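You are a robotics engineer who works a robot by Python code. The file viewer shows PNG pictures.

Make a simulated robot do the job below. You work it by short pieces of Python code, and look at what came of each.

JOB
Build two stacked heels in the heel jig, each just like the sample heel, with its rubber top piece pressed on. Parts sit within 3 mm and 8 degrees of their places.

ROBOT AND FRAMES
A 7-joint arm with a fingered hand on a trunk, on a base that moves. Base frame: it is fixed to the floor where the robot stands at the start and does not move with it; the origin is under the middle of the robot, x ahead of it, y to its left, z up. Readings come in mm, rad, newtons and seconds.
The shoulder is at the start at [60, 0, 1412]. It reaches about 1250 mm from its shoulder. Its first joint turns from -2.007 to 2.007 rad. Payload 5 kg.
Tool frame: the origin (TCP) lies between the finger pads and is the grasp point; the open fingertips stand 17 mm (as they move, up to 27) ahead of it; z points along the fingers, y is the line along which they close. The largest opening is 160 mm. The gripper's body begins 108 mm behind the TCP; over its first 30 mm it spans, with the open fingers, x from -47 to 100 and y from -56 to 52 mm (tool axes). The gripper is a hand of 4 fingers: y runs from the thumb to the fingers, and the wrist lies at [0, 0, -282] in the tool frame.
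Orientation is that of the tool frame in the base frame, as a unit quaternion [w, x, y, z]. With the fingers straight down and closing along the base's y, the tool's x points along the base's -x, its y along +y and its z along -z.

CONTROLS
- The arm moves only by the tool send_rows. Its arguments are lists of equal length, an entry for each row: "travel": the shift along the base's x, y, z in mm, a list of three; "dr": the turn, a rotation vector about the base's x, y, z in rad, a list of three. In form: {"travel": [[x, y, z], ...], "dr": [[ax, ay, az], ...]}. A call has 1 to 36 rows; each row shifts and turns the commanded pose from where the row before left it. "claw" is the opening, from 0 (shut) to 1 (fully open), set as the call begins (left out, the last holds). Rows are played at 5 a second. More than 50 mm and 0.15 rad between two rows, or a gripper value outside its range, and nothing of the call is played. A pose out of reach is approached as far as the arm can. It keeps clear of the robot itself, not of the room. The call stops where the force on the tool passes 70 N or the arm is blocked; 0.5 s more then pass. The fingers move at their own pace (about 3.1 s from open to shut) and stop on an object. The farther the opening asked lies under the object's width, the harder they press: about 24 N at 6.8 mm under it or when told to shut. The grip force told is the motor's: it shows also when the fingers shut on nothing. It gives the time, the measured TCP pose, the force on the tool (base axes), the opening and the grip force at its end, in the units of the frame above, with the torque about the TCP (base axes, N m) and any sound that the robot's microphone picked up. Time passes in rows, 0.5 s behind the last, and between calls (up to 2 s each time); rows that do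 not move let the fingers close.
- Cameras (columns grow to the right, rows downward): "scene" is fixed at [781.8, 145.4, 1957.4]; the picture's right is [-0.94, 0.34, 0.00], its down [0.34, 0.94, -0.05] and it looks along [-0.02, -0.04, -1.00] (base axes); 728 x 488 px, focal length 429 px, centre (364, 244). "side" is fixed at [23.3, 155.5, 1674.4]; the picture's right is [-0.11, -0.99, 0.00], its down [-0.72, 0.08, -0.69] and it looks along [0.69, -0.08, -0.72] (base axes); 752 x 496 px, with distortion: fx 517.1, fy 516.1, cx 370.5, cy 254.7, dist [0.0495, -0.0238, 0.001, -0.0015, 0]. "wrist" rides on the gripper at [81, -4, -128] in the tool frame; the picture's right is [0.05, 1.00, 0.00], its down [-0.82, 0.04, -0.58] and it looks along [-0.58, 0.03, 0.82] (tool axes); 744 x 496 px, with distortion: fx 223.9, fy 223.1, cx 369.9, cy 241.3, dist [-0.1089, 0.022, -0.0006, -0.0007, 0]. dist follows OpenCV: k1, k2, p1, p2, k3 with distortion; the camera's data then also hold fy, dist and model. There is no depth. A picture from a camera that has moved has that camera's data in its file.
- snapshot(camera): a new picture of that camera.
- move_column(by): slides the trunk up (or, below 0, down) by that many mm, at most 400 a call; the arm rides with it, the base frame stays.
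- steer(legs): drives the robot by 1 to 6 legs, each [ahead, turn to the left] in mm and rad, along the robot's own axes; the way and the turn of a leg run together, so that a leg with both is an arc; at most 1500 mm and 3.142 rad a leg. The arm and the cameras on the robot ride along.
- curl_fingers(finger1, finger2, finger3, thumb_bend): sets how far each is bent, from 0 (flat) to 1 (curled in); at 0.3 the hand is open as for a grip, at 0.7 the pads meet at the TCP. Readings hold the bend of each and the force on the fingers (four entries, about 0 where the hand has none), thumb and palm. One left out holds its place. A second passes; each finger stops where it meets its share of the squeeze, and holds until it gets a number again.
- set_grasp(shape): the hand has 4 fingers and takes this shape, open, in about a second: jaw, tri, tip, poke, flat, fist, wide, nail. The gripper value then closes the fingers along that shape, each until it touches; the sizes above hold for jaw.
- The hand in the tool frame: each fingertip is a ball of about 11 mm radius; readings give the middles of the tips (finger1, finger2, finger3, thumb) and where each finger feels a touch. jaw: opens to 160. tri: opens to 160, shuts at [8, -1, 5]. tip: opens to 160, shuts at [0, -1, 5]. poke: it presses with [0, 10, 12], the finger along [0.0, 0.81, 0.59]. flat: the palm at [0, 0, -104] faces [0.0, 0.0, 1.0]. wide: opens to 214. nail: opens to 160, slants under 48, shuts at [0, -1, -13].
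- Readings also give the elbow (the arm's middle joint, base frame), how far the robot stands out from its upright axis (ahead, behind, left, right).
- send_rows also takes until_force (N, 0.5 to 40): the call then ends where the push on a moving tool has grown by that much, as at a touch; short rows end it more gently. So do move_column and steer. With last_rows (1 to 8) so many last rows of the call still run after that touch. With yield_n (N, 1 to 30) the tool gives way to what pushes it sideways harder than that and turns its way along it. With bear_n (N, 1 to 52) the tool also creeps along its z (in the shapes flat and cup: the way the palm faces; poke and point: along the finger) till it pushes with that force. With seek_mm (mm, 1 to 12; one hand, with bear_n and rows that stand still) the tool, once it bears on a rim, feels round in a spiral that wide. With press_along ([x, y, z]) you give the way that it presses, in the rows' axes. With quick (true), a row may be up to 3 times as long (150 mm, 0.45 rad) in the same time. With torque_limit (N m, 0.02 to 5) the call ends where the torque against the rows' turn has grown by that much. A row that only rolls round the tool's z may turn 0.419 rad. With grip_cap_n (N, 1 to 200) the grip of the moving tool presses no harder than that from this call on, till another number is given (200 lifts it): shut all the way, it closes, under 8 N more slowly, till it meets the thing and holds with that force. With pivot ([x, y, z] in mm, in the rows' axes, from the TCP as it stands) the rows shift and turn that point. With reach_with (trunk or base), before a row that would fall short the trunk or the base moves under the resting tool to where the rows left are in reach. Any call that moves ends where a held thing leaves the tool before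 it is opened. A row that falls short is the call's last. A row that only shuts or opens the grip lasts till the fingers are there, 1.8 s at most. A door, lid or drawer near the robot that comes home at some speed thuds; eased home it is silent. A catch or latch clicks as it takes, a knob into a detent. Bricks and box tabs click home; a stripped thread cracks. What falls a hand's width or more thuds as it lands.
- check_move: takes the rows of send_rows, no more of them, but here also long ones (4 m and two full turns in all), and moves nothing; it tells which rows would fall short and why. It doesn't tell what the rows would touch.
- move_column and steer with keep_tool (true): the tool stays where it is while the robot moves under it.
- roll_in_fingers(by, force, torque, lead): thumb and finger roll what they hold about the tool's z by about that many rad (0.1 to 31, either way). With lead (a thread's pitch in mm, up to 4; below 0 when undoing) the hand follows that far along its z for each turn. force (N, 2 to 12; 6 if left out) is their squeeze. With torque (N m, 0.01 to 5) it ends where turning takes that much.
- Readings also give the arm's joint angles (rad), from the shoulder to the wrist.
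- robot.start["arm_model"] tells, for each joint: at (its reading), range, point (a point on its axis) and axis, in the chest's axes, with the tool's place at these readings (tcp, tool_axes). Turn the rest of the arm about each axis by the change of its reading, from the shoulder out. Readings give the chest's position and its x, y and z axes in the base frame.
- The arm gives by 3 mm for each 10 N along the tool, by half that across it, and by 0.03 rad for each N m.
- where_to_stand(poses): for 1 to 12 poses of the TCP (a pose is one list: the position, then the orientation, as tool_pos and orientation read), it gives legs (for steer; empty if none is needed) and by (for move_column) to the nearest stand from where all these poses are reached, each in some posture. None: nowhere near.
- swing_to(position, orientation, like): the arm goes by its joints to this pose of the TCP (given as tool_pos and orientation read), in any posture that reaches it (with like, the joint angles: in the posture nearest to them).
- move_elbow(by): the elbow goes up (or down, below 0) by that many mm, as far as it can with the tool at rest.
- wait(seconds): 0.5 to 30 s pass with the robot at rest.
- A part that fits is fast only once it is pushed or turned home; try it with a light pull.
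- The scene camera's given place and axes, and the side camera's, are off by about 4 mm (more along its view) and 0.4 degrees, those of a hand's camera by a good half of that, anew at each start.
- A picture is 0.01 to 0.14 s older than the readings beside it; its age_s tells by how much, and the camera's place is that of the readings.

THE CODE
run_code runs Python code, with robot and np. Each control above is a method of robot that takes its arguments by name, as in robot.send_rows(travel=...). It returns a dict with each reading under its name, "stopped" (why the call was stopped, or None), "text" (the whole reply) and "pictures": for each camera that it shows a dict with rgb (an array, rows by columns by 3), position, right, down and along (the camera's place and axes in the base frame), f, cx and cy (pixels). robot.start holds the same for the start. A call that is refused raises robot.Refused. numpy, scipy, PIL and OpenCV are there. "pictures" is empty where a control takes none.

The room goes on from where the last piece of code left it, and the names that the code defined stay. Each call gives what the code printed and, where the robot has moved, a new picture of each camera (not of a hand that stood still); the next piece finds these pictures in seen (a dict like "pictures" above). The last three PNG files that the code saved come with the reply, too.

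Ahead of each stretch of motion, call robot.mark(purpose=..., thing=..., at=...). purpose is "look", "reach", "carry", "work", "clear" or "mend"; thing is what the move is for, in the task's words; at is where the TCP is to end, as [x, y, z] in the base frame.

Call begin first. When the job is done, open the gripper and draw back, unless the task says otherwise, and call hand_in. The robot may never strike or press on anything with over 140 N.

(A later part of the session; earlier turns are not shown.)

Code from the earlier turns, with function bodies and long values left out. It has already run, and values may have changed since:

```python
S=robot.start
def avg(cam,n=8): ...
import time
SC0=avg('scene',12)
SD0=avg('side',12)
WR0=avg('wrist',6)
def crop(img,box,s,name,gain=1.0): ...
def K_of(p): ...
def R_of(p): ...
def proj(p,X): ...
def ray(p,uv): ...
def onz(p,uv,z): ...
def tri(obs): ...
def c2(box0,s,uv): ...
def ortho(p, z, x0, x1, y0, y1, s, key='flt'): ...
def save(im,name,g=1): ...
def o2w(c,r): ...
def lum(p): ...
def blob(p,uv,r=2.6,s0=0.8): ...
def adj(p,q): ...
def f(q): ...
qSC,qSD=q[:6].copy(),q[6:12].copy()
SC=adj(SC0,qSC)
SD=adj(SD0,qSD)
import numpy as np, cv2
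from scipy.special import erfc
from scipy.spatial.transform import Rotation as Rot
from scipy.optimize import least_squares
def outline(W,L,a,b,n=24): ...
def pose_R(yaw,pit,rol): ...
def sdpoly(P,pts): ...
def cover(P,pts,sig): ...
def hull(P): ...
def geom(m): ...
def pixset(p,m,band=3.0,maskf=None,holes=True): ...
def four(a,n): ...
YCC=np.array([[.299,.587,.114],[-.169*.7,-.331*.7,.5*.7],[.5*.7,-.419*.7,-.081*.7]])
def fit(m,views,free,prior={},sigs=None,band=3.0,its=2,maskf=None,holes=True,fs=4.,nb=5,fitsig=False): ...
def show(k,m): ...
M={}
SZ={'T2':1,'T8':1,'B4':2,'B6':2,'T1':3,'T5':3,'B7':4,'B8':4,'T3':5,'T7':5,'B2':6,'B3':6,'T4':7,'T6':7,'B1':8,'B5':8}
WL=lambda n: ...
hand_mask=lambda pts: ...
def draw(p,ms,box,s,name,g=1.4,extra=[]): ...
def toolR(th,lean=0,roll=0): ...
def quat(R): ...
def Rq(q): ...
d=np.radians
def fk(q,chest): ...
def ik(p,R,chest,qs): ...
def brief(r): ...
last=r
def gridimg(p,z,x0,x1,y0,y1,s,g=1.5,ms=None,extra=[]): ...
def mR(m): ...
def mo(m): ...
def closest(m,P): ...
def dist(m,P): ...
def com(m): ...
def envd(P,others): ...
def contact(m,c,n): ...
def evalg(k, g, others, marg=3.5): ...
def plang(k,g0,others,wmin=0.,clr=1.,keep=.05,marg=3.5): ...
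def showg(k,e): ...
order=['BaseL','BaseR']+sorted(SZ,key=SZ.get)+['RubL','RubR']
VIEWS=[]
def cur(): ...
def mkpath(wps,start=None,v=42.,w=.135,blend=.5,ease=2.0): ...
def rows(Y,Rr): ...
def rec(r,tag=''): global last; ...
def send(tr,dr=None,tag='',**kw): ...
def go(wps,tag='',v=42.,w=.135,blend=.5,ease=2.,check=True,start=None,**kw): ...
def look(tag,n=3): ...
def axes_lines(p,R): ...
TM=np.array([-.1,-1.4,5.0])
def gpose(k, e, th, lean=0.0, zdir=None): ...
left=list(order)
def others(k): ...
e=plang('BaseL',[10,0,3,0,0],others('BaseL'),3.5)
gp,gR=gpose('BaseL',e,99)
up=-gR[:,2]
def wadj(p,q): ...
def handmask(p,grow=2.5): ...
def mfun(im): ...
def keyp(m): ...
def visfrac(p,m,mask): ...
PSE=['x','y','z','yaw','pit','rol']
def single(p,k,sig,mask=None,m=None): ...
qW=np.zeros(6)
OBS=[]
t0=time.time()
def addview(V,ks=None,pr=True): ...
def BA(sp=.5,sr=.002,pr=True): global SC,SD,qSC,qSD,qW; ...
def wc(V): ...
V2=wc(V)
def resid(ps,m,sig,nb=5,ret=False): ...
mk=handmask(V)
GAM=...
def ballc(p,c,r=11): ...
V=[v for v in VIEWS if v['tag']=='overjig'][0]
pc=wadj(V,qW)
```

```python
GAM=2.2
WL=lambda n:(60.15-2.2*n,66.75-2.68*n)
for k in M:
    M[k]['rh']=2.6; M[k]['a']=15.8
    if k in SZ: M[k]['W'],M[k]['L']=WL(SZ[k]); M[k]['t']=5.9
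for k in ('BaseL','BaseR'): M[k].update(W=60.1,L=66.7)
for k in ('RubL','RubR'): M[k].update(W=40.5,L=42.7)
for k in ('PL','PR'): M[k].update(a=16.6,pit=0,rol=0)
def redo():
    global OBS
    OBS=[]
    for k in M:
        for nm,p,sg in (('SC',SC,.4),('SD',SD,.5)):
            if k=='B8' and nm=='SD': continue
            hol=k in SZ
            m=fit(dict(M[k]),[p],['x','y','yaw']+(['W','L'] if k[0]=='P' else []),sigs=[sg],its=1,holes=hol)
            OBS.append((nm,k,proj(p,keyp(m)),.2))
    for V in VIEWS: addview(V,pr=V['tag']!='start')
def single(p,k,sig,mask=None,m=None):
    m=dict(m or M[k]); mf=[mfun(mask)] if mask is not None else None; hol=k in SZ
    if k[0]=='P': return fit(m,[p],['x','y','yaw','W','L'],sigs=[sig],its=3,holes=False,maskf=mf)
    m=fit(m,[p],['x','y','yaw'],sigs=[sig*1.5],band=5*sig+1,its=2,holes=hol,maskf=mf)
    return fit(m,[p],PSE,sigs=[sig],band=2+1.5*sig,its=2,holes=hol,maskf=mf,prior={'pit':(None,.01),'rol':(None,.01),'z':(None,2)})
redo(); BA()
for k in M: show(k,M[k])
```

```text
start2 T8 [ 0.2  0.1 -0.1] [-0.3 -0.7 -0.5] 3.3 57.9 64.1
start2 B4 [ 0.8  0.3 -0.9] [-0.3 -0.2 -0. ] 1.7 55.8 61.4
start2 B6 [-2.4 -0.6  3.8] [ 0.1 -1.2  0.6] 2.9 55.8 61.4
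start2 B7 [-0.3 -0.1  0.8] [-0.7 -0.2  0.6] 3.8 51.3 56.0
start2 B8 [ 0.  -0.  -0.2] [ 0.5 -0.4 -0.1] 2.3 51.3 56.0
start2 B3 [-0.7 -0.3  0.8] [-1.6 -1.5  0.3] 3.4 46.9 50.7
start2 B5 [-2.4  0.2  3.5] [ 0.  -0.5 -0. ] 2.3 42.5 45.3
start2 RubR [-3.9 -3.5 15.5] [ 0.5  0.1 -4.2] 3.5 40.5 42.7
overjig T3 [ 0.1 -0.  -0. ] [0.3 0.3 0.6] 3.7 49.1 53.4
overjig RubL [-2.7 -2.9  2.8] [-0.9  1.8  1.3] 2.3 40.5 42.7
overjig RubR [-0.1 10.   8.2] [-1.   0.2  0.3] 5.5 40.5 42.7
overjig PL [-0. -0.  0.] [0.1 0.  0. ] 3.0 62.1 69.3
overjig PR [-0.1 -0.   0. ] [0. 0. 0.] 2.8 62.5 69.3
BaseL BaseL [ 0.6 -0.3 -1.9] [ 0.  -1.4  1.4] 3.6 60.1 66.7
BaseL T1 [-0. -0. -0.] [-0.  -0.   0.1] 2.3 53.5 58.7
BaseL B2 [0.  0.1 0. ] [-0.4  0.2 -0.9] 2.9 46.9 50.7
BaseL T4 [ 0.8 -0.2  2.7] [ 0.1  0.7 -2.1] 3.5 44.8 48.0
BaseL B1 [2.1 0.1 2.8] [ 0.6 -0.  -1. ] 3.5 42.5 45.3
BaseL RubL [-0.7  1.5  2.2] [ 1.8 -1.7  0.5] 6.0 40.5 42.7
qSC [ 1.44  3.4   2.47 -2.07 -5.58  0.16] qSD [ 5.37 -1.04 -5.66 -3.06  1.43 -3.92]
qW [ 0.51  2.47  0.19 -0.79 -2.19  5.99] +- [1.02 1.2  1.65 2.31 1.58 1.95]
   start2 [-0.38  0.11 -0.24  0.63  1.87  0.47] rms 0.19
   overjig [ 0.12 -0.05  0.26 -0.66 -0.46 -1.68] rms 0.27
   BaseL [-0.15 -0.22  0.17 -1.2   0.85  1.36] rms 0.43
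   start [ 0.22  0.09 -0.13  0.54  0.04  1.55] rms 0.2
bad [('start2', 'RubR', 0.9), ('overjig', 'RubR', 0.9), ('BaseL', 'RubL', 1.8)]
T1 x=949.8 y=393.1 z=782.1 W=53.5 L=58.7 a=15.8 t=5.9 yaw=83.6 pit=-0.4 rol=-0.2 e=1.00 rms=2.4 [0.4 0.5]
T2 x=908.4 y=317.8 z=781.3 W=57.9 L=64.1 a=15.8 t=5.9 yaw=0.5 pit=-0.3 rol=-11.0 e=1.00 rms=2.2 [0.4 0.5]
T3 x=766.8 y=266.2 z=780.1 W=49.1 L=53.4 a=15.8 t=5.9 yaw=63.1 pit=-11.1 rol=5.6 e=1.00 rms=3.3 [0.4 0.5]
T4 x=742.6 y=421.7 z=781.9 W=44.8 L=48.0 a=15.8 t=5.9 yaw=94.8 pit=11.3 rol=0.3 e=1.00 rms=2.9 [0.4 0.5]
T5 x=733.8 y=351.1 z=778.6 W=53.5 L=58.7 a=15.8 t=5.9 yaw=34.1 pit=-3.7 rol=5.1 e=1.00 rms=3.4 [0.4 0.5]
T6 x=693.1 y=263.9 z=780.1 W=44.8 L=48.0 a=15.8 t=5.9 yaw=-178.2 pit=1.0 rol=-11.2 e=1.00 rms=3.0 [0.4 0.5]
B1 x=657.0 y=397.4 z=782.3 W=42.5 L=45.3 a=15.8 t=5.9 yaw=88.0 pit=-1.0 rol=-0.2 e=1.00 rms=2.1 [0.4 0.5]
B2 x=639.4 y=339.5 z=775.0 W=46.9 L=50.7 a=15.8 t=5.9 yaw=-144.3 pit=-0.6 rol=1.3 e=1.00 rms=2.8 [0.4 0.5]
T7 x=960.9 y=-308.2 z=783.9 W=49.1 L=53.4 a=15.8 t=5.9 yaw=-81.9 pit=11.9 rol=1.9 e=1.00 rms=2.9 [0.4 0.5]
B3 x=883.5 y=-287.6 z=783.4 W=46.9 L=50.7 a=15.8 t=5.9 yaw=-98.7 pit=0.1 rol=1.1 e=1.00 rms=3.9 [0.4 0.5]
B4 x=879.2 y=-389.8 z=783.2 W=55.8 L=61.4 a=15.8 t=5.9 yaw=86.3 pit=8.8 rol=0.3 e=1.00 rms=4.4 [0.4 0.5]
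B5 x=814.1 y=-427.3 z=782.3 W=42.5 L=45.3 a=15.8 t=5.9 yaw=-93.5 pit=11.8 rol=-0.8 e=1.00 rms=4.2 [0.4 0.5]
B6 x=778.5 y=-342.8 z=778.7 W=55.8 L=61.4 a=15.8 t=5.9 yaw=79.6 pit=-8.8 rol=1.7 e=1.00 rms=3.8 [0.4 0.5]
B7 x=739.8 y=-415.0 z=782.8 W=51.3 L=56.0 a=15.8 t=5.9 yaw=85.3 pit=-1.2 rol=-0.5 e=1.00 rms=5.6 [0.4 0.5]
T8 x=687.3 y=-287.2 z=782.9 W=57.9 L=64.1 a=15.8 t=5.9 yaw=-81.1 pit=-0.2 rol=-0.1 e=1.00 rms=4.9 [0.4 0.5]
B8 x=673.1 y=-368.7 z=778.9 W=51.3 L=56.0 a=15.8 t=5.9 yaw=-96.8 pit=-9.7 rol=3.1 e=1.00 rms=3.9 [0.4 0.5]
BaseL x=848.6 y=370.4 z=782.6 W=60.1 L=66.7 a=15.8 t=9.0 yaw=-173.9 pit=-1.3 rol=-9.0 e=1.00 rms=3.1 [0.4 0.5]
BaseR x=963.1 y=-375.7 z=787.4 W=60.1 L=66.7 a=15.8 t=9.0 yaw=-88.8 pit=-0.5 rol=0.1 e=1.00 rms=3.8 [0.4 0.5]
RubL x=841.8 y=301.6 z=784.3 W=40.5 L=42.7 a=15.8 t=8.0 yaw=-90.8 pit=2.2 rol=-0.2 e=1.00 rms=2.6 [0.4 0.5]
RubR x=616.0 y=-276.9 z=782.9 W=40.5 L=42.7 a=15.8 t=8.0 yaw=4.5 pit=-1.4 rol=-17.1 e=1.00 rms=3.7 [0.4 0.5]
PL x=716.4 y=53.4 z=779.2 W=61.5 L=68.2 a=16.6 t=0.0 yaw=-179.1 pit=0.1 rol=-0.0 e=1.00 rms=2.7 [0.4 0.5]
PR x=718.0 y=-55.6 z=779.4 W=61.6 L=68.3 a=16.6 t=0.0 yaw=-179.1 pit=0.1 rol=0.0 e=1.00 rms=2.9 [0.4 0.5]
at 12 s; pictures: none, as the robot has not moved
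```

```python
GAM=1.6
import io,contextlib
with contextlib.redirect_stdout(io.StringIO()): redo()
BA()
print({k:round(M[k]['z'],1) for k in('T1','B1','T8','B3','B7','B2','BaseR','RubL','PL','PR')}); show('BaseL',M['BaseL'])
ZB=769.7; RAILS=[415,386.7,305.6,277.5,-284.5,-313,-394,-422]
def envd(P,others):
    P=np.atleast_2d(P); out={'board':P[:,2]-ZB}
    out['rail']=np.min([np.hypot(P[:,1]-(y+.0113*(P[:,0]-600)),P[:,2]-ZB-3.2)-3.2 for y in RAILS],0)
    for k in others:
        if np.linalg.norm(mo(M[k])-P[0])<160: out[k]=dist(M[k],P)
    return out
def contact(m,c,n,r):
    lo,hi=0,70
    for i in range(14):
        s=(lo+hi)/2
        if dist(m,c+s*n)[0]<r: lo=s
        else: hi=s
    b=c+s*n; return b,closest(m,b)[0],s-r
def evalg(k,g,others,marg=3.5):
    m=M[k]; R=mR(m); c=mo(m)+R@np.array(g[:3]); n=R@np.array([np.cos(g[3])*np.cos(g[4]),np.sin(g[3])*np.cos(g[4]),np.sin(g[4])])
    z=-R[:,2]; z=z-n*(z@n); z/=np.linalg.norm(z)
    b1,p1,s1=contact(m,c+z,n,11); b2,p2,s2=contact(m,c-z,-n,13); ln=(p1-p2)/max(np.linalg.norm(p1-p2),1e-6)
    a1=np.degrees(np.arccos(np.clip((b1-p1)@ln/11,-1,1))); a2=np.degrees(np.arccos(np.clip(-(b2-p2)@ln/13,-1,1)))
    cl=envd(np.array([b1,b2,b1+n*marg,b2-n*marg]),others); cl={a:(v-[11,13,11,13]).min() for a,v in cl.items()}
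    e=com(m)-p1; off=np.linalg.norm((e-ln*(e@ln))[:2])
    w=[((b-mo(m))@R)[2]-r+11 for b,r in ((b1,11),(b2,13))]
    return dict(b1=b1,b2=b2,n=n,z=z,c=c+n*(s1-s2)/2,ang=(a1,a2),cl=cl,off=off,w=w,gap=s1+s2,g=np.array(g))
def plan(k,th,wmin=-1.,clr=1.,u=None,**kw):
    yv=toolR(d(th))[:,1]; l=yv@mR(M[k]); a=np.arctan2(l[1],l[0])
    e=plang(k,[u if u is not None else (10 if abs(np.cos(a))>.7 else 6),0,3,a,0],others(k),wmin,clr,**kw); showg(k,e); return e
TM=np.array([0,-.4,5.0])
def gpose(e,lean=0.):
    R=np.c_[np.cross(e['n'],e['z']),e['n'],e['z']]@Rot.from_euler('Y',d(lean)).as_matrix()
    return e['c']-R@TM,R
e=plan('BaseL',99,wmin=2.8); gp,gR=gpose(e); print(gp,gR)
```

```text
qSC [ 1.33  3.47  2.17 -2.07 -5.83 -0.13] qSD [ 5.07 -1.33 -6.29 -2.6   0.58 -3.99]
qW [ 0.75  2.65 -0.05 -0.83 -2.22  5.74] +- [1.02 1.2  1.65 2.29 1.56 1.95]
   start2 [-0.37  0.12 -0.2   0.83  2.01  0.31] rms 0.15
   overjig [ 0.13 -0.04  0.18 -0.89 -0.6  -2.  ] rms 0.15
   BaseL [-0.15 -0.22  0.19 -1.17  0.82  1.51] rms 0.34
   start [ 0.21  0.08 -0.12  0.49  0.13  1.82] rms 0.18
bad [('BaseL', 'RubL', 1.4)]
{'T1': np.float64(782.7), 'B1': np.float64(782.6), 'T8': np.float64(783.0), 'B3': np.float64(783.6), 'B7': np.float64(782.8), 'B2': np.float64(775.3), 'BaseR': np.float64(787.4), 'RubL': np.float64(784.6), 'PL': np.float64(779.1), 'PR': np.float64(779.3)}
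BaseL x=848.9 y=370.4 z=782.6 W=60.1 L=66.7 a=15.8 t=9.0 yaw=-174.1 pit=-1.7 rol=-8.6 e=1.00 rms=3.1 [0.4 0.5]
BaseL cost 2.4 uvw [6.  0.1 3.5] dir [-169.    0.] ang [18. 19.] w [2.7 2.1] off 1 gap 65.9 az 16 {'rail': 1.9, 'T5': 1.0}
[833.17 365.46 791.05] [[-0.28  0.96 -0.04]
 [ 0.95  0.28  0.15]
 [ 0.15  0.   -0.99]]
at 12 s; pictures: none, as the robot has not moved
```

```python
V=[v for v in VIEWS if v['tag']=='BaseL'][0]
tp=gp-V['dq'][:3]
go([(tp-gR[:,2]*14,gR),(tp,gR)],'down',v=10,ease=.5,check=False,claw=72/160,until_force=3.)
if not last['stopped']:
    send([[0,0,0]],tag='close',claw=0,grip_cap_n=14); print(last['text'])
V=look('BaseL_grip',3)
pc=wadj(V,qW)
draw(pc,[M[k] for k in left],(250,120,490,320),5,'a.png',1.5,extra=[ballc(pc,V['tp']+V['tR']@V['tips'][i],r) for i,r in ((1,11),(3,13))]);
```

```text
[down] t=14.5 stop=None pos=[831.4, 365.8, 791.1] F=[0.0, 0.5, -0.3] gap=72.5 grip=0.0 f2=[-0.1 46.4  6.3] th=[  0.1 -48.8   3.7] ff=[0.1, 0.0, 0.0, 0.1, 0.1, 0.0] q=[-0.51  0.97 -0.06  1.62  0.39  0.54 -0.14] {"joints allow a turn about the tool's z of": [3.665, -3.84]}
   err [-1.9  0.1  0.2] [ 0.37 -0.3   0.14]
[close] t=15.6 stop=None pos=[831.6, 365.8, 791.5] F=[0.0, 0.7, 3.4] gap=58.2 grip=14.2 f2=[ 0.  38.9  6.3] th=[  0.2 -42.6   3.6] ff=[0.0, 8.3, 0.0, 0.1, 8.7, 0.0] q=[-0.51  0.97 -0.06  1.62  0.39  0.55 -0.14] {'mean force': [0.07, -0.12, 0.2], 'touch': [None, [1.0, 30.5, 8.1], None, [1.4, -34.6, 9.6]], "joints allow a turn about the tool's z of": [3.665, -3.84]}
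t: 15.6
tool_pos: [831.6, 365.8, 791.5]
orientation: [-0.059, 0.596, 0.8, 0.052]
force: [0.0, 0.7, 3.4]
mean force: [0.07, -0.12, 0.2]
torque: [0.02, 0.06, 0.01]
finger_gap: 58.2
grip_force: 14.2
shape: tip
bend: [0.06, 0.56, 0.06, 0.55]
finger forces: [0.0, 8.3, 0.0, 0.1, 8.7, 0.0]
fingertips: [[29.8, 119.4, -10.8], [0.0, 38.9, 6.3], [-29.7, 119.7, -9.4], [0.2, -42.6, 3.6]]
touch: [-, [1.0, 30.5, 8.1], -, [1.4, -34.6, 9.6]]
joint angles: [-0.508, 0.97, -0.056, 1.618, 0.389, 0.545, -0.145]
elbow: [583.9, 205.3, 1438.2]
joints allow a turn about the tool's z of: [3.665, -3.84]
trunk travel left (down, up): [-548.0, 442.0]
robot x, y, heading: [144.5, -2.4, -0.002]
stands out: [829.0, 310.0, 447.0, 350.0]
chest position: [142.6, 1.3, 1191.9]
chest axes: [[1.0, -0.0021, -0.0001], [0.0021, 1.0, -0.0002], [0.0001, 0.0002, 1.0]]
at 16 s; pictures: scene, wrist, side, a.png
```

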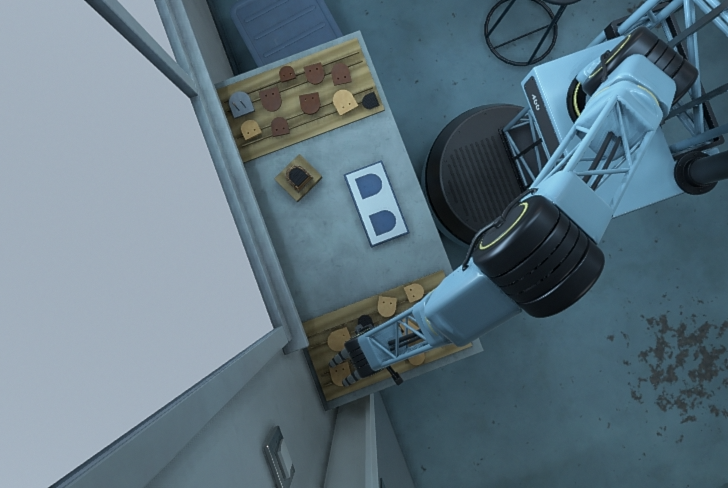

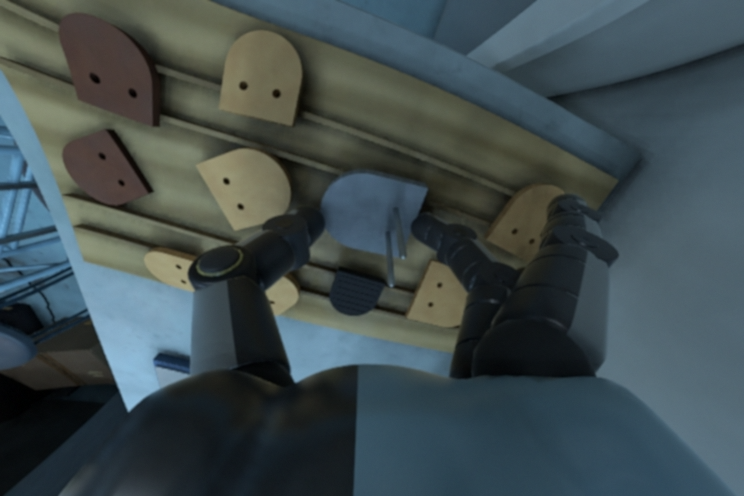

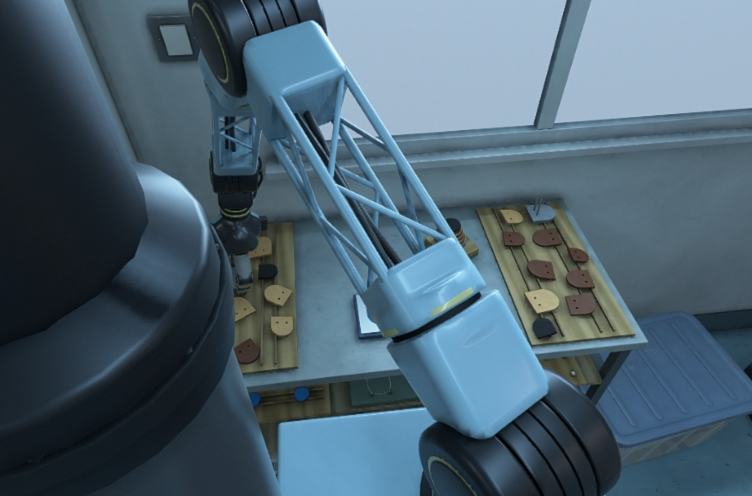

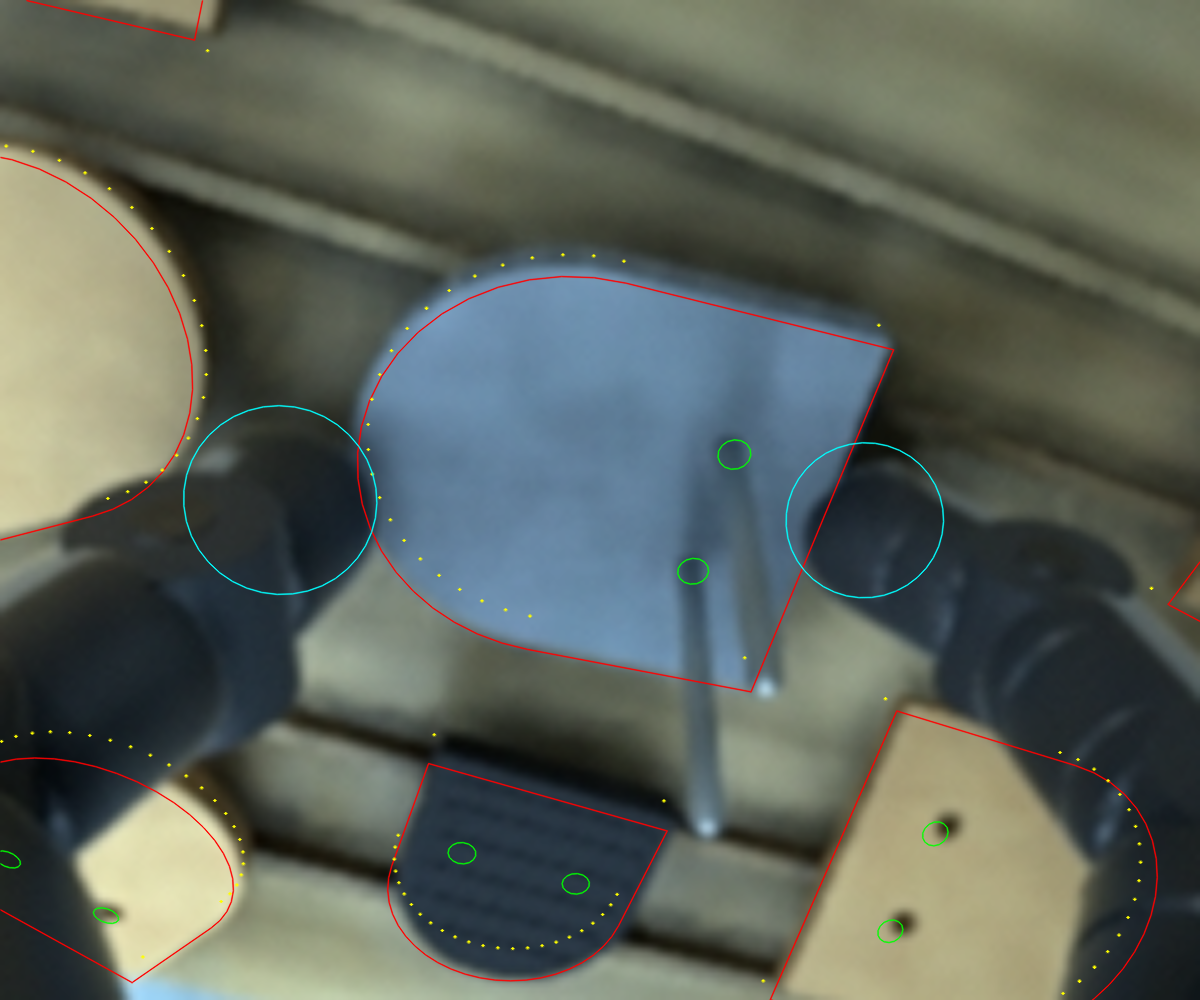

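```python
PH=54.
def pinlines(m,h=None):
    R=mR(m); return [np.array([mo(m)+R[:,1]*s,mo(m)+R[:,1]*s+R[:,2]*(h or PH)]) for s in(-10,10)]
def pinmask(p,m,wpx=9):
    im=np.zeros((496,744),np.uint8)
    for L in pinlines(m):
        uv=proj(p,L).round().astype(int); cv2.line(im,tuple(uv[0].tolist()),tuple(uv[1].tolist()),1,wpx)
    return im
def handmask(p,grow=2.5):
    im=np.zeros((496,744),np.uint8); tips=p.get('tips',np.array([[30,124,-14],[0,90.5,6],[-30,124,-14],[0,-92.8,4]]))
    pc=wadj(p,qW); px=lambda X:proj(pc,p['tp']+p['tR']@np.array(X,float))[0]
    def cap(a,ra,b,rb):
        for s in np.linspace(0,1,40): cv2.circle(im,tuple(np.round(np.array(a)*(1-s)+np.array(b)*s).astype(int).tolist()),int(round(ra*(1-s)+rb*s+grow)),1,-1)
    t=px(tips[3])+[2,1]; f=px(tips[1])+[1,2]
    cap(t,16,t+[-22,16],22); cap(t+[-22,16],22,(max(212,t[0]-85),266),33); cap((max(212,t[0]-85),266),33,(240,375),55)
    cap(f,14,f+[28,15],20); cap(f+[28,15],20,(min(490,f[0]+68),280),28); cap((min(490,f[0]+68),280),28,(480,375),30)
    cap((572,218),25,(540,350),68); cap((586,245),30,(586,245),30)
    im[362:]=1
    if 'extra_mask' in p: im|=p['extra_mask']
    return im
V=VIEWS[-1]
def addview(V,ks=None,pr=True,vis=.8):
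    mask=handmask(V); p=wc(V)
    for k in (ks or left+['PL','PR']):
        if visfrac(p,M[k],mask)<vis: continue
        if np.linalg.norm(mo(M[k])-p['position'])>520: continue
        if (p['position']-mo(M[k]))[2]/np.linalg.norm(p['position']-mo(M[k]))<.55: continue
        m=single(p,k,1.0,mask|pinmask(p,M[k]) if k[:4]=='Base' else mask); OBS.append((V['tag'],k,proj(p,keyp(m)),.25 if k[:3]!='Rub' else .8))
        if pr: print(V['tag'],k,(mo(m)-mo(M[k])).round(1),np.degrees([m[a]-M[k][a] for a in PSE[3:]]).round(1),round(m['rms'],1),round(m['W'],1),round(m['L'],1))
OBS=[(a,b,c,(.8 if b[:3]=='Rub' and a not in('SC','SD') else s)) for a,b,c,s in OBS]
addview(V,[k for k in left if k!='BaseL']); BA(sp=.7,sr=.003)
pc=wc(V); mk=handmask(V)|pinmask(pc,M['BaseL'])
m=fit(M['BaseL'],[pc],['x','y','yaw'],sigs=[1.5],band=6,holes=False,maskf=[mfun(mk)])
m=fit(m,[pc],PSE,sigs=[1.],band=3.5,holes=False,maskf=[mfun(mk)],prior={'pit':(None,.03),'rol':(None,.03),'z':(None,3)})
show('old',M['BaseL']); show('new',m)
def inhand(V,m):
    pc=wadj(V,qW); p2=wc(V); Rw=R_of(pc).T@R_of(p2)
    o=pc['position']+Rw@(mo(m)-p2['position']); R=Rw@mR(m)
    return V['tR'].T@(o-V['tp']),V['tR'].T@R
print(inhand(V,m))
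draw(pc,[m]+[M[k] for k in others('BaseL')],(250,120,490,320),5,'a.png',1.5,extra=pinlines(m));
```

```text
BaseL_grip B2 [ 0.7  1.2 -0.3] [-0.5 -0.3 -0.9] 3.0 46.9 50.7
BaseL_grip T4 [2.  1.6 1.3] [ 0.3  0.6 -0.6] 3.9 44.8 48.0
BaseL_grip RubL [0.5 2.4 0.4] [ 3.  -2.7  2.3] 5.7 40.5 42.7
qSC [ 1.64  2.87  2.41 -1.25 -5.84 -1.09] qSD [ 4.92 -1.28 -6.25 -1.57  0.31 -4.82]
qW [ 0.56  2.41  0.03 -0.21 -2.76  4.72] +- [1.09 1.23 1.68 2.47 1.83 2.12]
   start2 [-0.48  0.21 -0.24  1.37  2.74  0.03] rms 0.15
   overjig [ 0.39  0.26  0.05 -0.6  -0.33 -2.05] rms 0.19
   BaseL [ 0.56  0.24  0.54 -1.88  1.33  1.34] rms 0.33
   start [ 0.2   0.08 -0.21  0.72  1.08  2.58] rms 0.18
   BaseL_grip [-1.02 -0.88 -0.03 -1.47 -0.45  1.39] rms 0.72
bad [('BaseL', 'RubL', 1.2), ('BaseL_grip', 'RubL', 2.2)]
old x=849.4 y=370.8 z=782.8 W=60.1 L=66.7 a=15.8 t=9.0 yaw=-174.1 pit=-1.7 rol=-8.6 e=1.00 rms=3.1 [0.4 0.5]
new x=848.4 y=369.7 z=781.9 W=60.1 L=66.7 a=15.8 t=9.0 yaw=-171.0 pit=19.7 rol=-3.8 e=1.00 rms=3.9 [1.]
(array([-1.84, 18.27,  9.74]), array([[ 0.07, -0.99,  0.12],
       [-0.94, -0.11, -0.33],
       [ 0.34, -0.09, -0.94]]))
at 16 s; pictures: a.png
```

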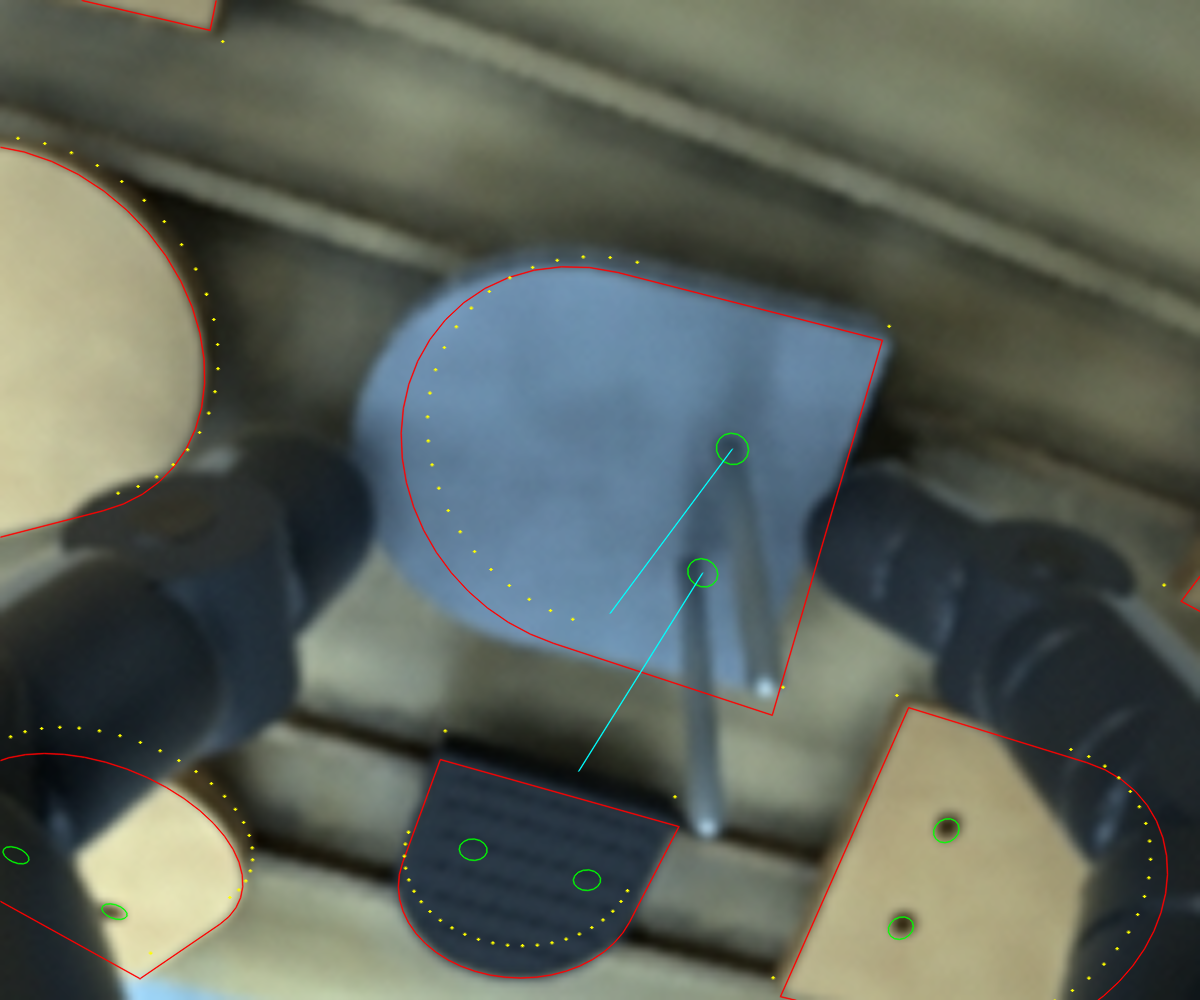

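```python
def resid(ps,m,sig,nb=5,ret=False):
    p=ps['p'];pts=ps['pts']
    if 'Y' not in ps:
        v=np.clip(ps['val'],1,255); ref=100.
        ps['Y']=(ref*(v/ref)**GAM/GAM)@YCC.T; ps['w']=(np.clip(v@YCC[0],35,255)/ref)**(1-GAM)
        ps['Fb']=four(ps['ang'],nb); ps['Ft']=four(ps['ang'],max(1,nb//2)); ps['F1']=four(ps['ang'],1); ps['Fs']=four(ps['ang'],2 if nb>5 else 1)
    top,bot,hs,R,o=geom(m); T=proj(p,top); Hh=hull(np.r_[T,proj(p,bot)])
    ct,dt=cover(T,pts,sig); cs,ds=cover(Hh,pts,sig); cs=np.maximum(cs,ct); sd=cs-ct
    cols=[(1-cs)[:,None]*ps['Fb'],((1-cs)*np.clip(ds,0,None)/3)[:,None]*ps['F1'],(ct+.4*sd)[:,None]*ps['Ft'],sd[:,None]*ps['Fs'],(ct*np.clip(-dt,0,None)/10)[:,None]*ps['F1']]
    reg=[1e-3]+[3e-2]*(2*nb)+[1e-2]*3+[1e-3]+[.1]*(ps['Ft'].shape[1]-1)+[.3]+[.5]*(ps['Fs'].shape[1]-1)+[1.]*3
    if ps['holes']:
        th=np.linspace(0,2*np.pi,13)[:-1]; rh=m.get('rh',2.2)/np.cos(np.pi/12)**.6
        for h in hs:
            Pp=proj(p,h+rh*(np.outer(np.cos(th),R[:,0])+np.outer(np.sin(th),R[:,1]))); uv=Pp.mean(0)
            rp=np.linalg.norm(Pp-uv,axis=1).mean(); e=pts-uv
            if rp<2*sig:
                C=np.cov(Pp.T,bias=True)/2+np.eye(2)*sig**2
                cols.append(np.exp(-.5*np.sum(e@np.linalg.inv(C)*e,1))[:,None])
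            else: cols.append(0.5*erfc((sdpoly(Pp,pts)[0].max(1)+sig*sig/(2*rp))/(1.41421*sig))[:,None])
            reg.append(1e-3)
            cols.append(np.exp(-.5*np.sum(e*e,1)/(3*rp+2)**2)[:,None]); reg.append(.3)
    w=ps['w'][:,None]; A=np.concatenate(cols,1)*w; Y=ps['Y']*w
    reg=np.array(reg)
    co=np.linalg.solve(A.T@A+np.diag(reg**2),A.T@Y)
    r=A@co-Y
    return np.r_[r.ravel(),(reg[:,None]*co).ravel()]
def fit(m,views,free,prior={},sigs=None,band=3.0,its=2,maskf=None,holes=True,fs=4.,nb=5,fitsig=False,extra=None):
    m=dict(m); m0=dict(m); sigs=list(sigs)
    sc={'yaw':.02,'pit':.03,'rol':.03,'e':.03}
    for it in range(its):
        PS=[pixset(p,m,band,maskf[i] if maskf else None,holes) for i,p in enumerate(views)]
        x0=np.array([m[k] for k in free]); S_=np.array([sc.get(k,1.) for k in free])
        def f(x):
            mm=dict(m); mm.update(zip(free,x0+x[:len(free)]*S_))
            sg=np.array(sigs)*np.exp(x[len(free):]*.1) if fitsig else sigs
            pr=np.array([(mm[k]-(v[0] if v[0] is not None else m0[k]))/v[1] for k,v in prior.items()])
            if extra: pr=np.r_[pr,extra(mm)]
            return np.concatenate([resid(ps,mm,s,nb) for ps,s in zip(PS,sg)]+[np.repeat(pr*fs*.5,16)])
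        n=len(free)+(len(sigs) if fitsig else 0)
        def jac(x):
            f0=f(x); return np.stack([(f(x+0.02*e)-f0)/0.02 for e in np.eye(n)],1)
        s=least_squares(f,np.zeros(n),jac=jac,loss='soft_l1',f_scale=fs,max_nfev=25,xtol=1e-4,ftol=1e-4)
        m.update(zip(free,x0+s.x[:len(free)]*S_))
        if fitsig: sigs=list(np.array(sigs)*np.exp(s.x[len(free):]*.1))
    m['rms']=float(np.std(s.fun)); m['sigs']=sigs
    return m
def tipspot(p,uv,r=3):
    q=dict(p); q['flt']=255-p['flt']; return blob(q,uv,r,1.2)[0]
# pin height from the two wrist views and the fixed cameras
Va=[v for v in VIEWS if v['tag']=='BaseL'][0]
ta=[tipspot(Va,c2((100,0),3,u)) for u in((910,642),(895,718))]; tb=[tipspot(V,c2((250,120),5,u)) for u in((765,688),(707,827))]
X,r_=tri([(wc(Va),ta[0]),(wc(V),tb[0]),(SD,c2((170,210),7,(415,319))),(SC,c2((290,240),6,(501,686)))]); print(X,r_,(X-mo(M['BaseL']))@mR(M['BaseL']))
X,r_=tri([(wc(Va),ta[1]),(wc(V),tb[1]),(SD,c2((170,210),7,(478,314)))]); print(X,r_,(X-mo(M['BaseL']))@mR(M['BaseL']))
m0=dict(M['BaseL']); m0['x']-=1;m0['y']+=.5
m=fit(m0,[pc],PSE,sigs=[1.],band=3.5,holes=False,maskf=[mfun(mk)],nb=8,its=3,prior={'pit':(None,.03),'rol':(None,.03),'z':(None,1.5)})
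show('new',m); print(inhand(V,m))
draw(pc,[m]+[M[k] for k in others('BaseL')],(250,120,490,320),5,'a.png',1.5,extra=pinlines(m));
```

```text
[846.6  372.74 838.72] [array([-1.3, -0.7]), array([2.3, 0.7]), array([ 0.1, -0. ]), array([ 0.1, -0.1])] [  4.22 -10.57  54.9 ]
[848.43 353.73 836.6 ] [array([-1.6, -1.1]), array([2.1, 1.5]), array([0.1, 0. ])] [ 4.29  8.63 55.65]
new x=846.8 y=370.4 z=783.8 W=60.1 L=66.7 a=15.8 t=9.0 yaw=-173.9 pit=0.6 rol=-8.5 e=1.00 rms=2.7 [1.]
(array([-0.47, 16.88,  8.03]), array([[ 0.18, -0.98,  0.01],
       [-0.98, -0.18, -0.02],
       [ 0.03, -0.01, -1.  ]]))
at 16 s; pictures: a.png
```

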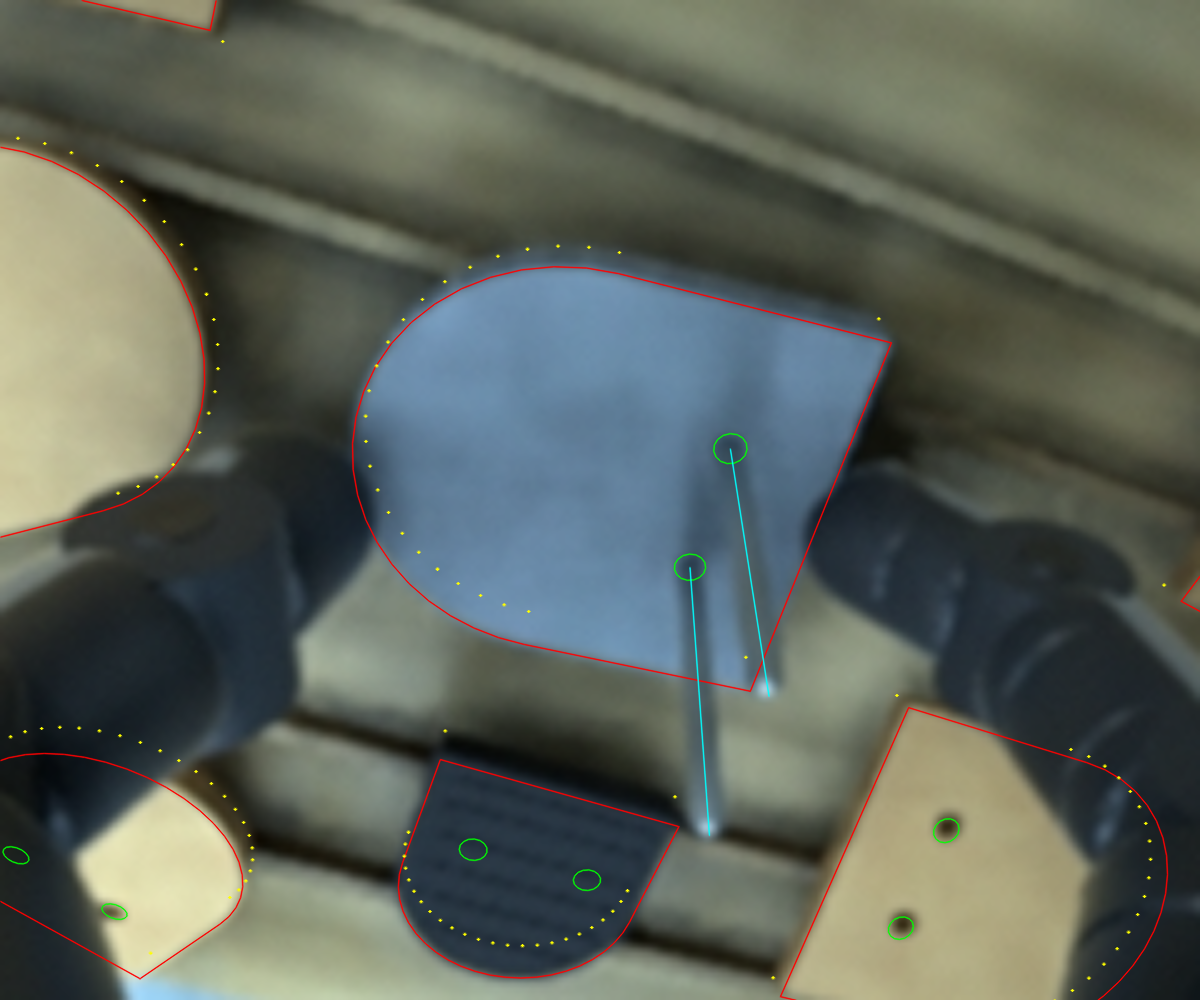

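```python
def toolfor(o,R,ih):
    Rt=R@ih[1].T; return o-Rt@ih[0],Rt
IH=inhand(V,m); HELD=dict(m)
PK=M['PL']; Rj=pose_R(PK['yaw'],0,0)
hp,hR=toolfor(mo(PK)+[0,0,9+12],Rj,IH); print(hp,hR)
p,R=cur()
robot.mark(purpose='carry',thing='heel base plate',at=(hp-[0,0,15]).round().tolist())
left.remove('BaseL')
go([(p+[0,0,45],R),(hp+[0,0,40],hR),(hp,hR)],'carry BaseL',check=False,v=38,blend=.8)
V=look('BaseL_hover',4); print(last['touch'])
def fromhand(V,ih,m):
    pc=wadj(V,qW); p2=wc(V); Rw=R_of(p2).T@R_of(pc)
    o=p2['position']+Rw@(V['tp']+V['tR']@ih[0]-pc['position']); R=Rw@V['tR']@ih[1]
    y,pi_,r=Rot.from_matrix(R).as_euler('ZYX'); return dict(m,x=o[0],y=o[1],z=o[2],yaw=y,pit=pi_,rol=r)
mh=fromhand(V,IH,HELD)
draw(wc(V),[mh,M['PL'],M['PR']],(220,90,520,340),4,'a.png',1.1,extra=pinlines(mh));
```

```text
[700.4   51.02 808.37] [[-0.2   0.98 -0.03]
 [ 0.98  0.2   0.01]
 [ 0.01 -0.02 -1.  ]]
[carry BaseL] t=18.9 stop=None pos=[700.6, 49.6, 808.9] F=[0.7, -0.8, -0.2] gap=48.7 grip=14.2 f2=[ 0.2 31.3  4.7] th=[ -0.1 -37.2   4.2] ff=[0.0, 11.0, 0.0, 0.0, 11.5, 0.0] q=[-0.2   0.75 -0.12  2.18  0.35  0.26 -0.43] {'touch': [None, [0.9, 24.5, 5.5], None, [6.8, -41.1, 17.7]], "joints allow a turn about the tool's z of": [4.189, -4.014]}
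   err [ 0.2 -1.4  0.5] [0.11 0.33 0.02]
[None, [0.9, 24.5, 5.5], None, [6.8, -41.1, 17.7]]
at 19 s; pictures: scene, wrist, side, a.png
```

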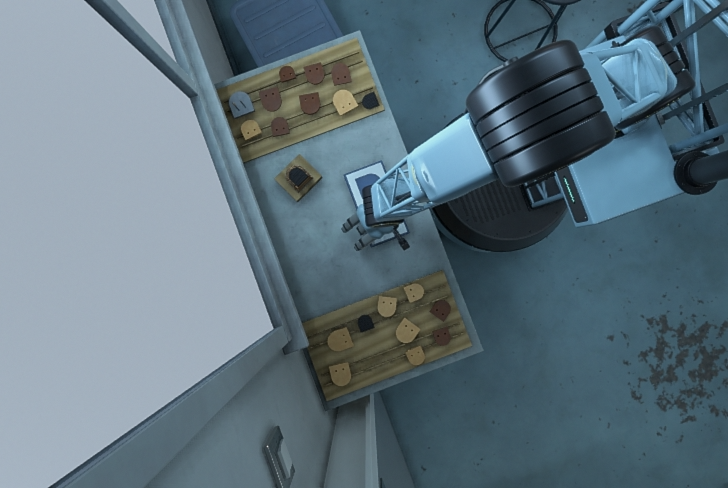

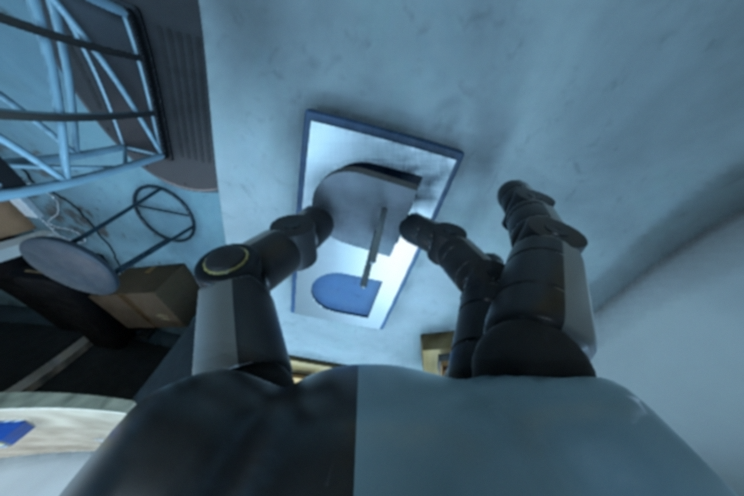

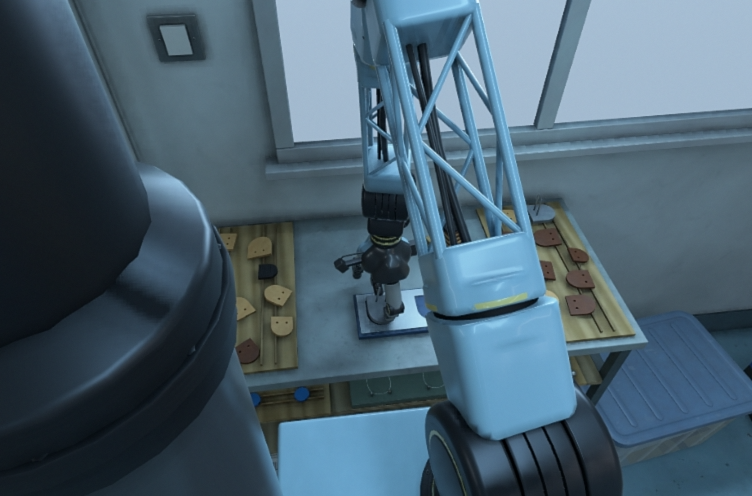

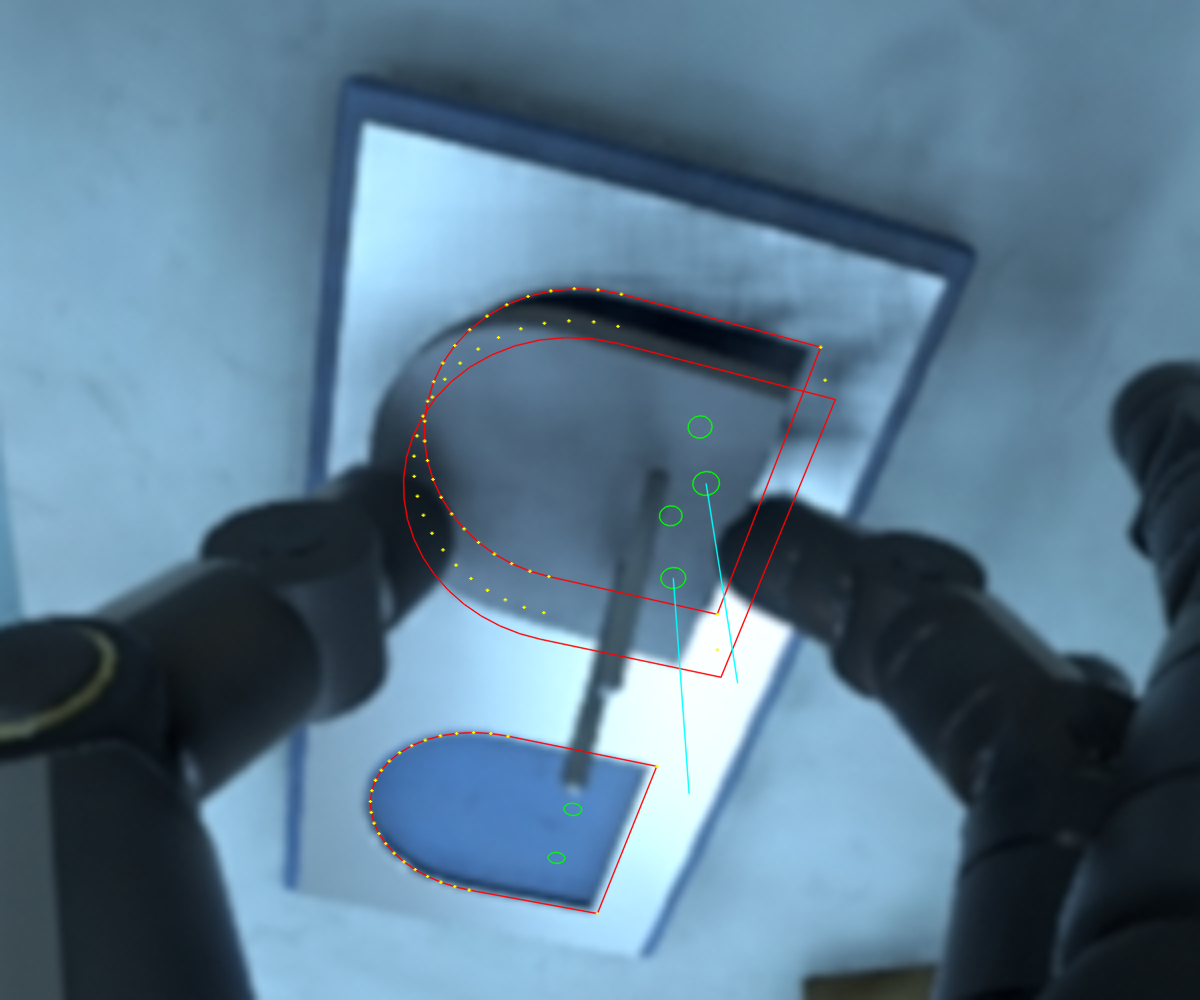

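```python
Vj=[v for v in VIEWS if v['tag']=='overjig'][0]
JP=dict(x=716,y=-1,z=M['PL']['z'],yaw=M['PL']['yaw'],pit=0,rol=0,W=206,L=104,a=33,b=.01,t=.01)
JP=fit(JP,[SC,SD,wc(Vj)],['x','y','yaw','W','L'],sigs=[.4,.5,1.],holes=False,maskf=[None,None,mfun(handmask(Vj))],its=4,band=2.5,nb=8); show('plate',JP)
for k in('PL','PR'):
    m=fit(dict(M[k]),[SC,SD,wc(Vj)],['x','y','yaw','W','L'],sigs=[.4,.5,1.],holes=False,maskf=[None,None,mfun(handmask(Vj))],its=2,nb=8); show(k,m); M[k]=m
    print((mo(m)-mo(JP))@mR(JP))
pc=wc(V)
tips=[tipspot(V,c2((220,90),4,u)) for u in((610,692),(573,789))]; print(tips)
m0=dict(mh); m0['pit']+=d(11); m0['x']-=7; m0['z']-=1
def ex(mm): return np.r_[((proj(pc,[L[1] for L in pinlines(mm,53.3)])-np.array(tips))/.6).ravel()]
s=least_squares(lambda x:np.r_[ex(dict(m0,**dict(zip(PSE,x)))),((proj(pc,[pinlines(dict(m0,**dict(zip(PSE,x))))[0][0]]+list(geom(dict(m0,**dict(zip(PSE,x))))[0][[0,-1]]))-c2((220,90),4,[(658,472),(790,398),(678,662)]))/.7).ravel()],[m0[a] for a in PSE])
m0.update(zip(PSE,s.x)); show('init',m0)
mk=handmask(V)|pinmask(pc,m0)
m=fit(m0,[pc],PSE,sigs=[1.],band=3,holes=False,maskf=[mfun(mk)],nb=8,its=2,extra=ex); show('fit',m); print(inhand(V,m),ex(m))
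draw(pc,[m,M['PL'],M['PR'],JP],(220,90,520,340),4,'a.png',1.1,extra=pinlines(m));
```

```text
plate x=720.0 y=-0.5 z=778.9 W=206.5 L=103.0 a=33.0 t=0.0 yaw=-179.3 pit=0.0 rol=0.0 e=1.00 rms=5.1 [0.4 0.5 1. ]
PL x=716.9 y=53.9 z=778.9 W=61.5 L=68.3 a=16.6 t=0.0 yaw=-179.2 pit=0.1 rol=-0.0 e=1.00 rms=2.3 [0.4 0.5 1. ]
[  2.39 -54.45   0.  ]
PR x=718.3 y=-55.1 z=779.0 W=61.5 L=68.3 a=16.6 t=0.0 yaw=-179.2 pit=0.1 rol=0.0 e=1.00 rms=2.4 [0.4 0.5 1. ]
[ 2.34 54.64  0.09]
[array([373.69, 264.95]), array([362.62, 288.22])]
init x=707.7 y=53.7 z=802.3 W=60.1 L=66.7 a=15.8 t=9.0 yaw=-180.6 pit=5.0 rol=-7.3 e=1.00 rms=2.7 [1.]
fit x=709.1 y=52.3 z=801.0 W=60.1 L=66.7 a=15.8 t=9.0 yaw=-180.0 pit=5.9 rol=-6.4 e=1.00 rms=5.0 [1.]
(array([0.9 , 9.06, 7.63]), array([[ 0.19, -0.98, -0.07],
       [-0.97, -0.18, -0.15],
       [ 0.14,  0.1 , -0.99]])) [-0.24 -1.52  3.17 -0.41]
at 19 s; pictures: a.png
```

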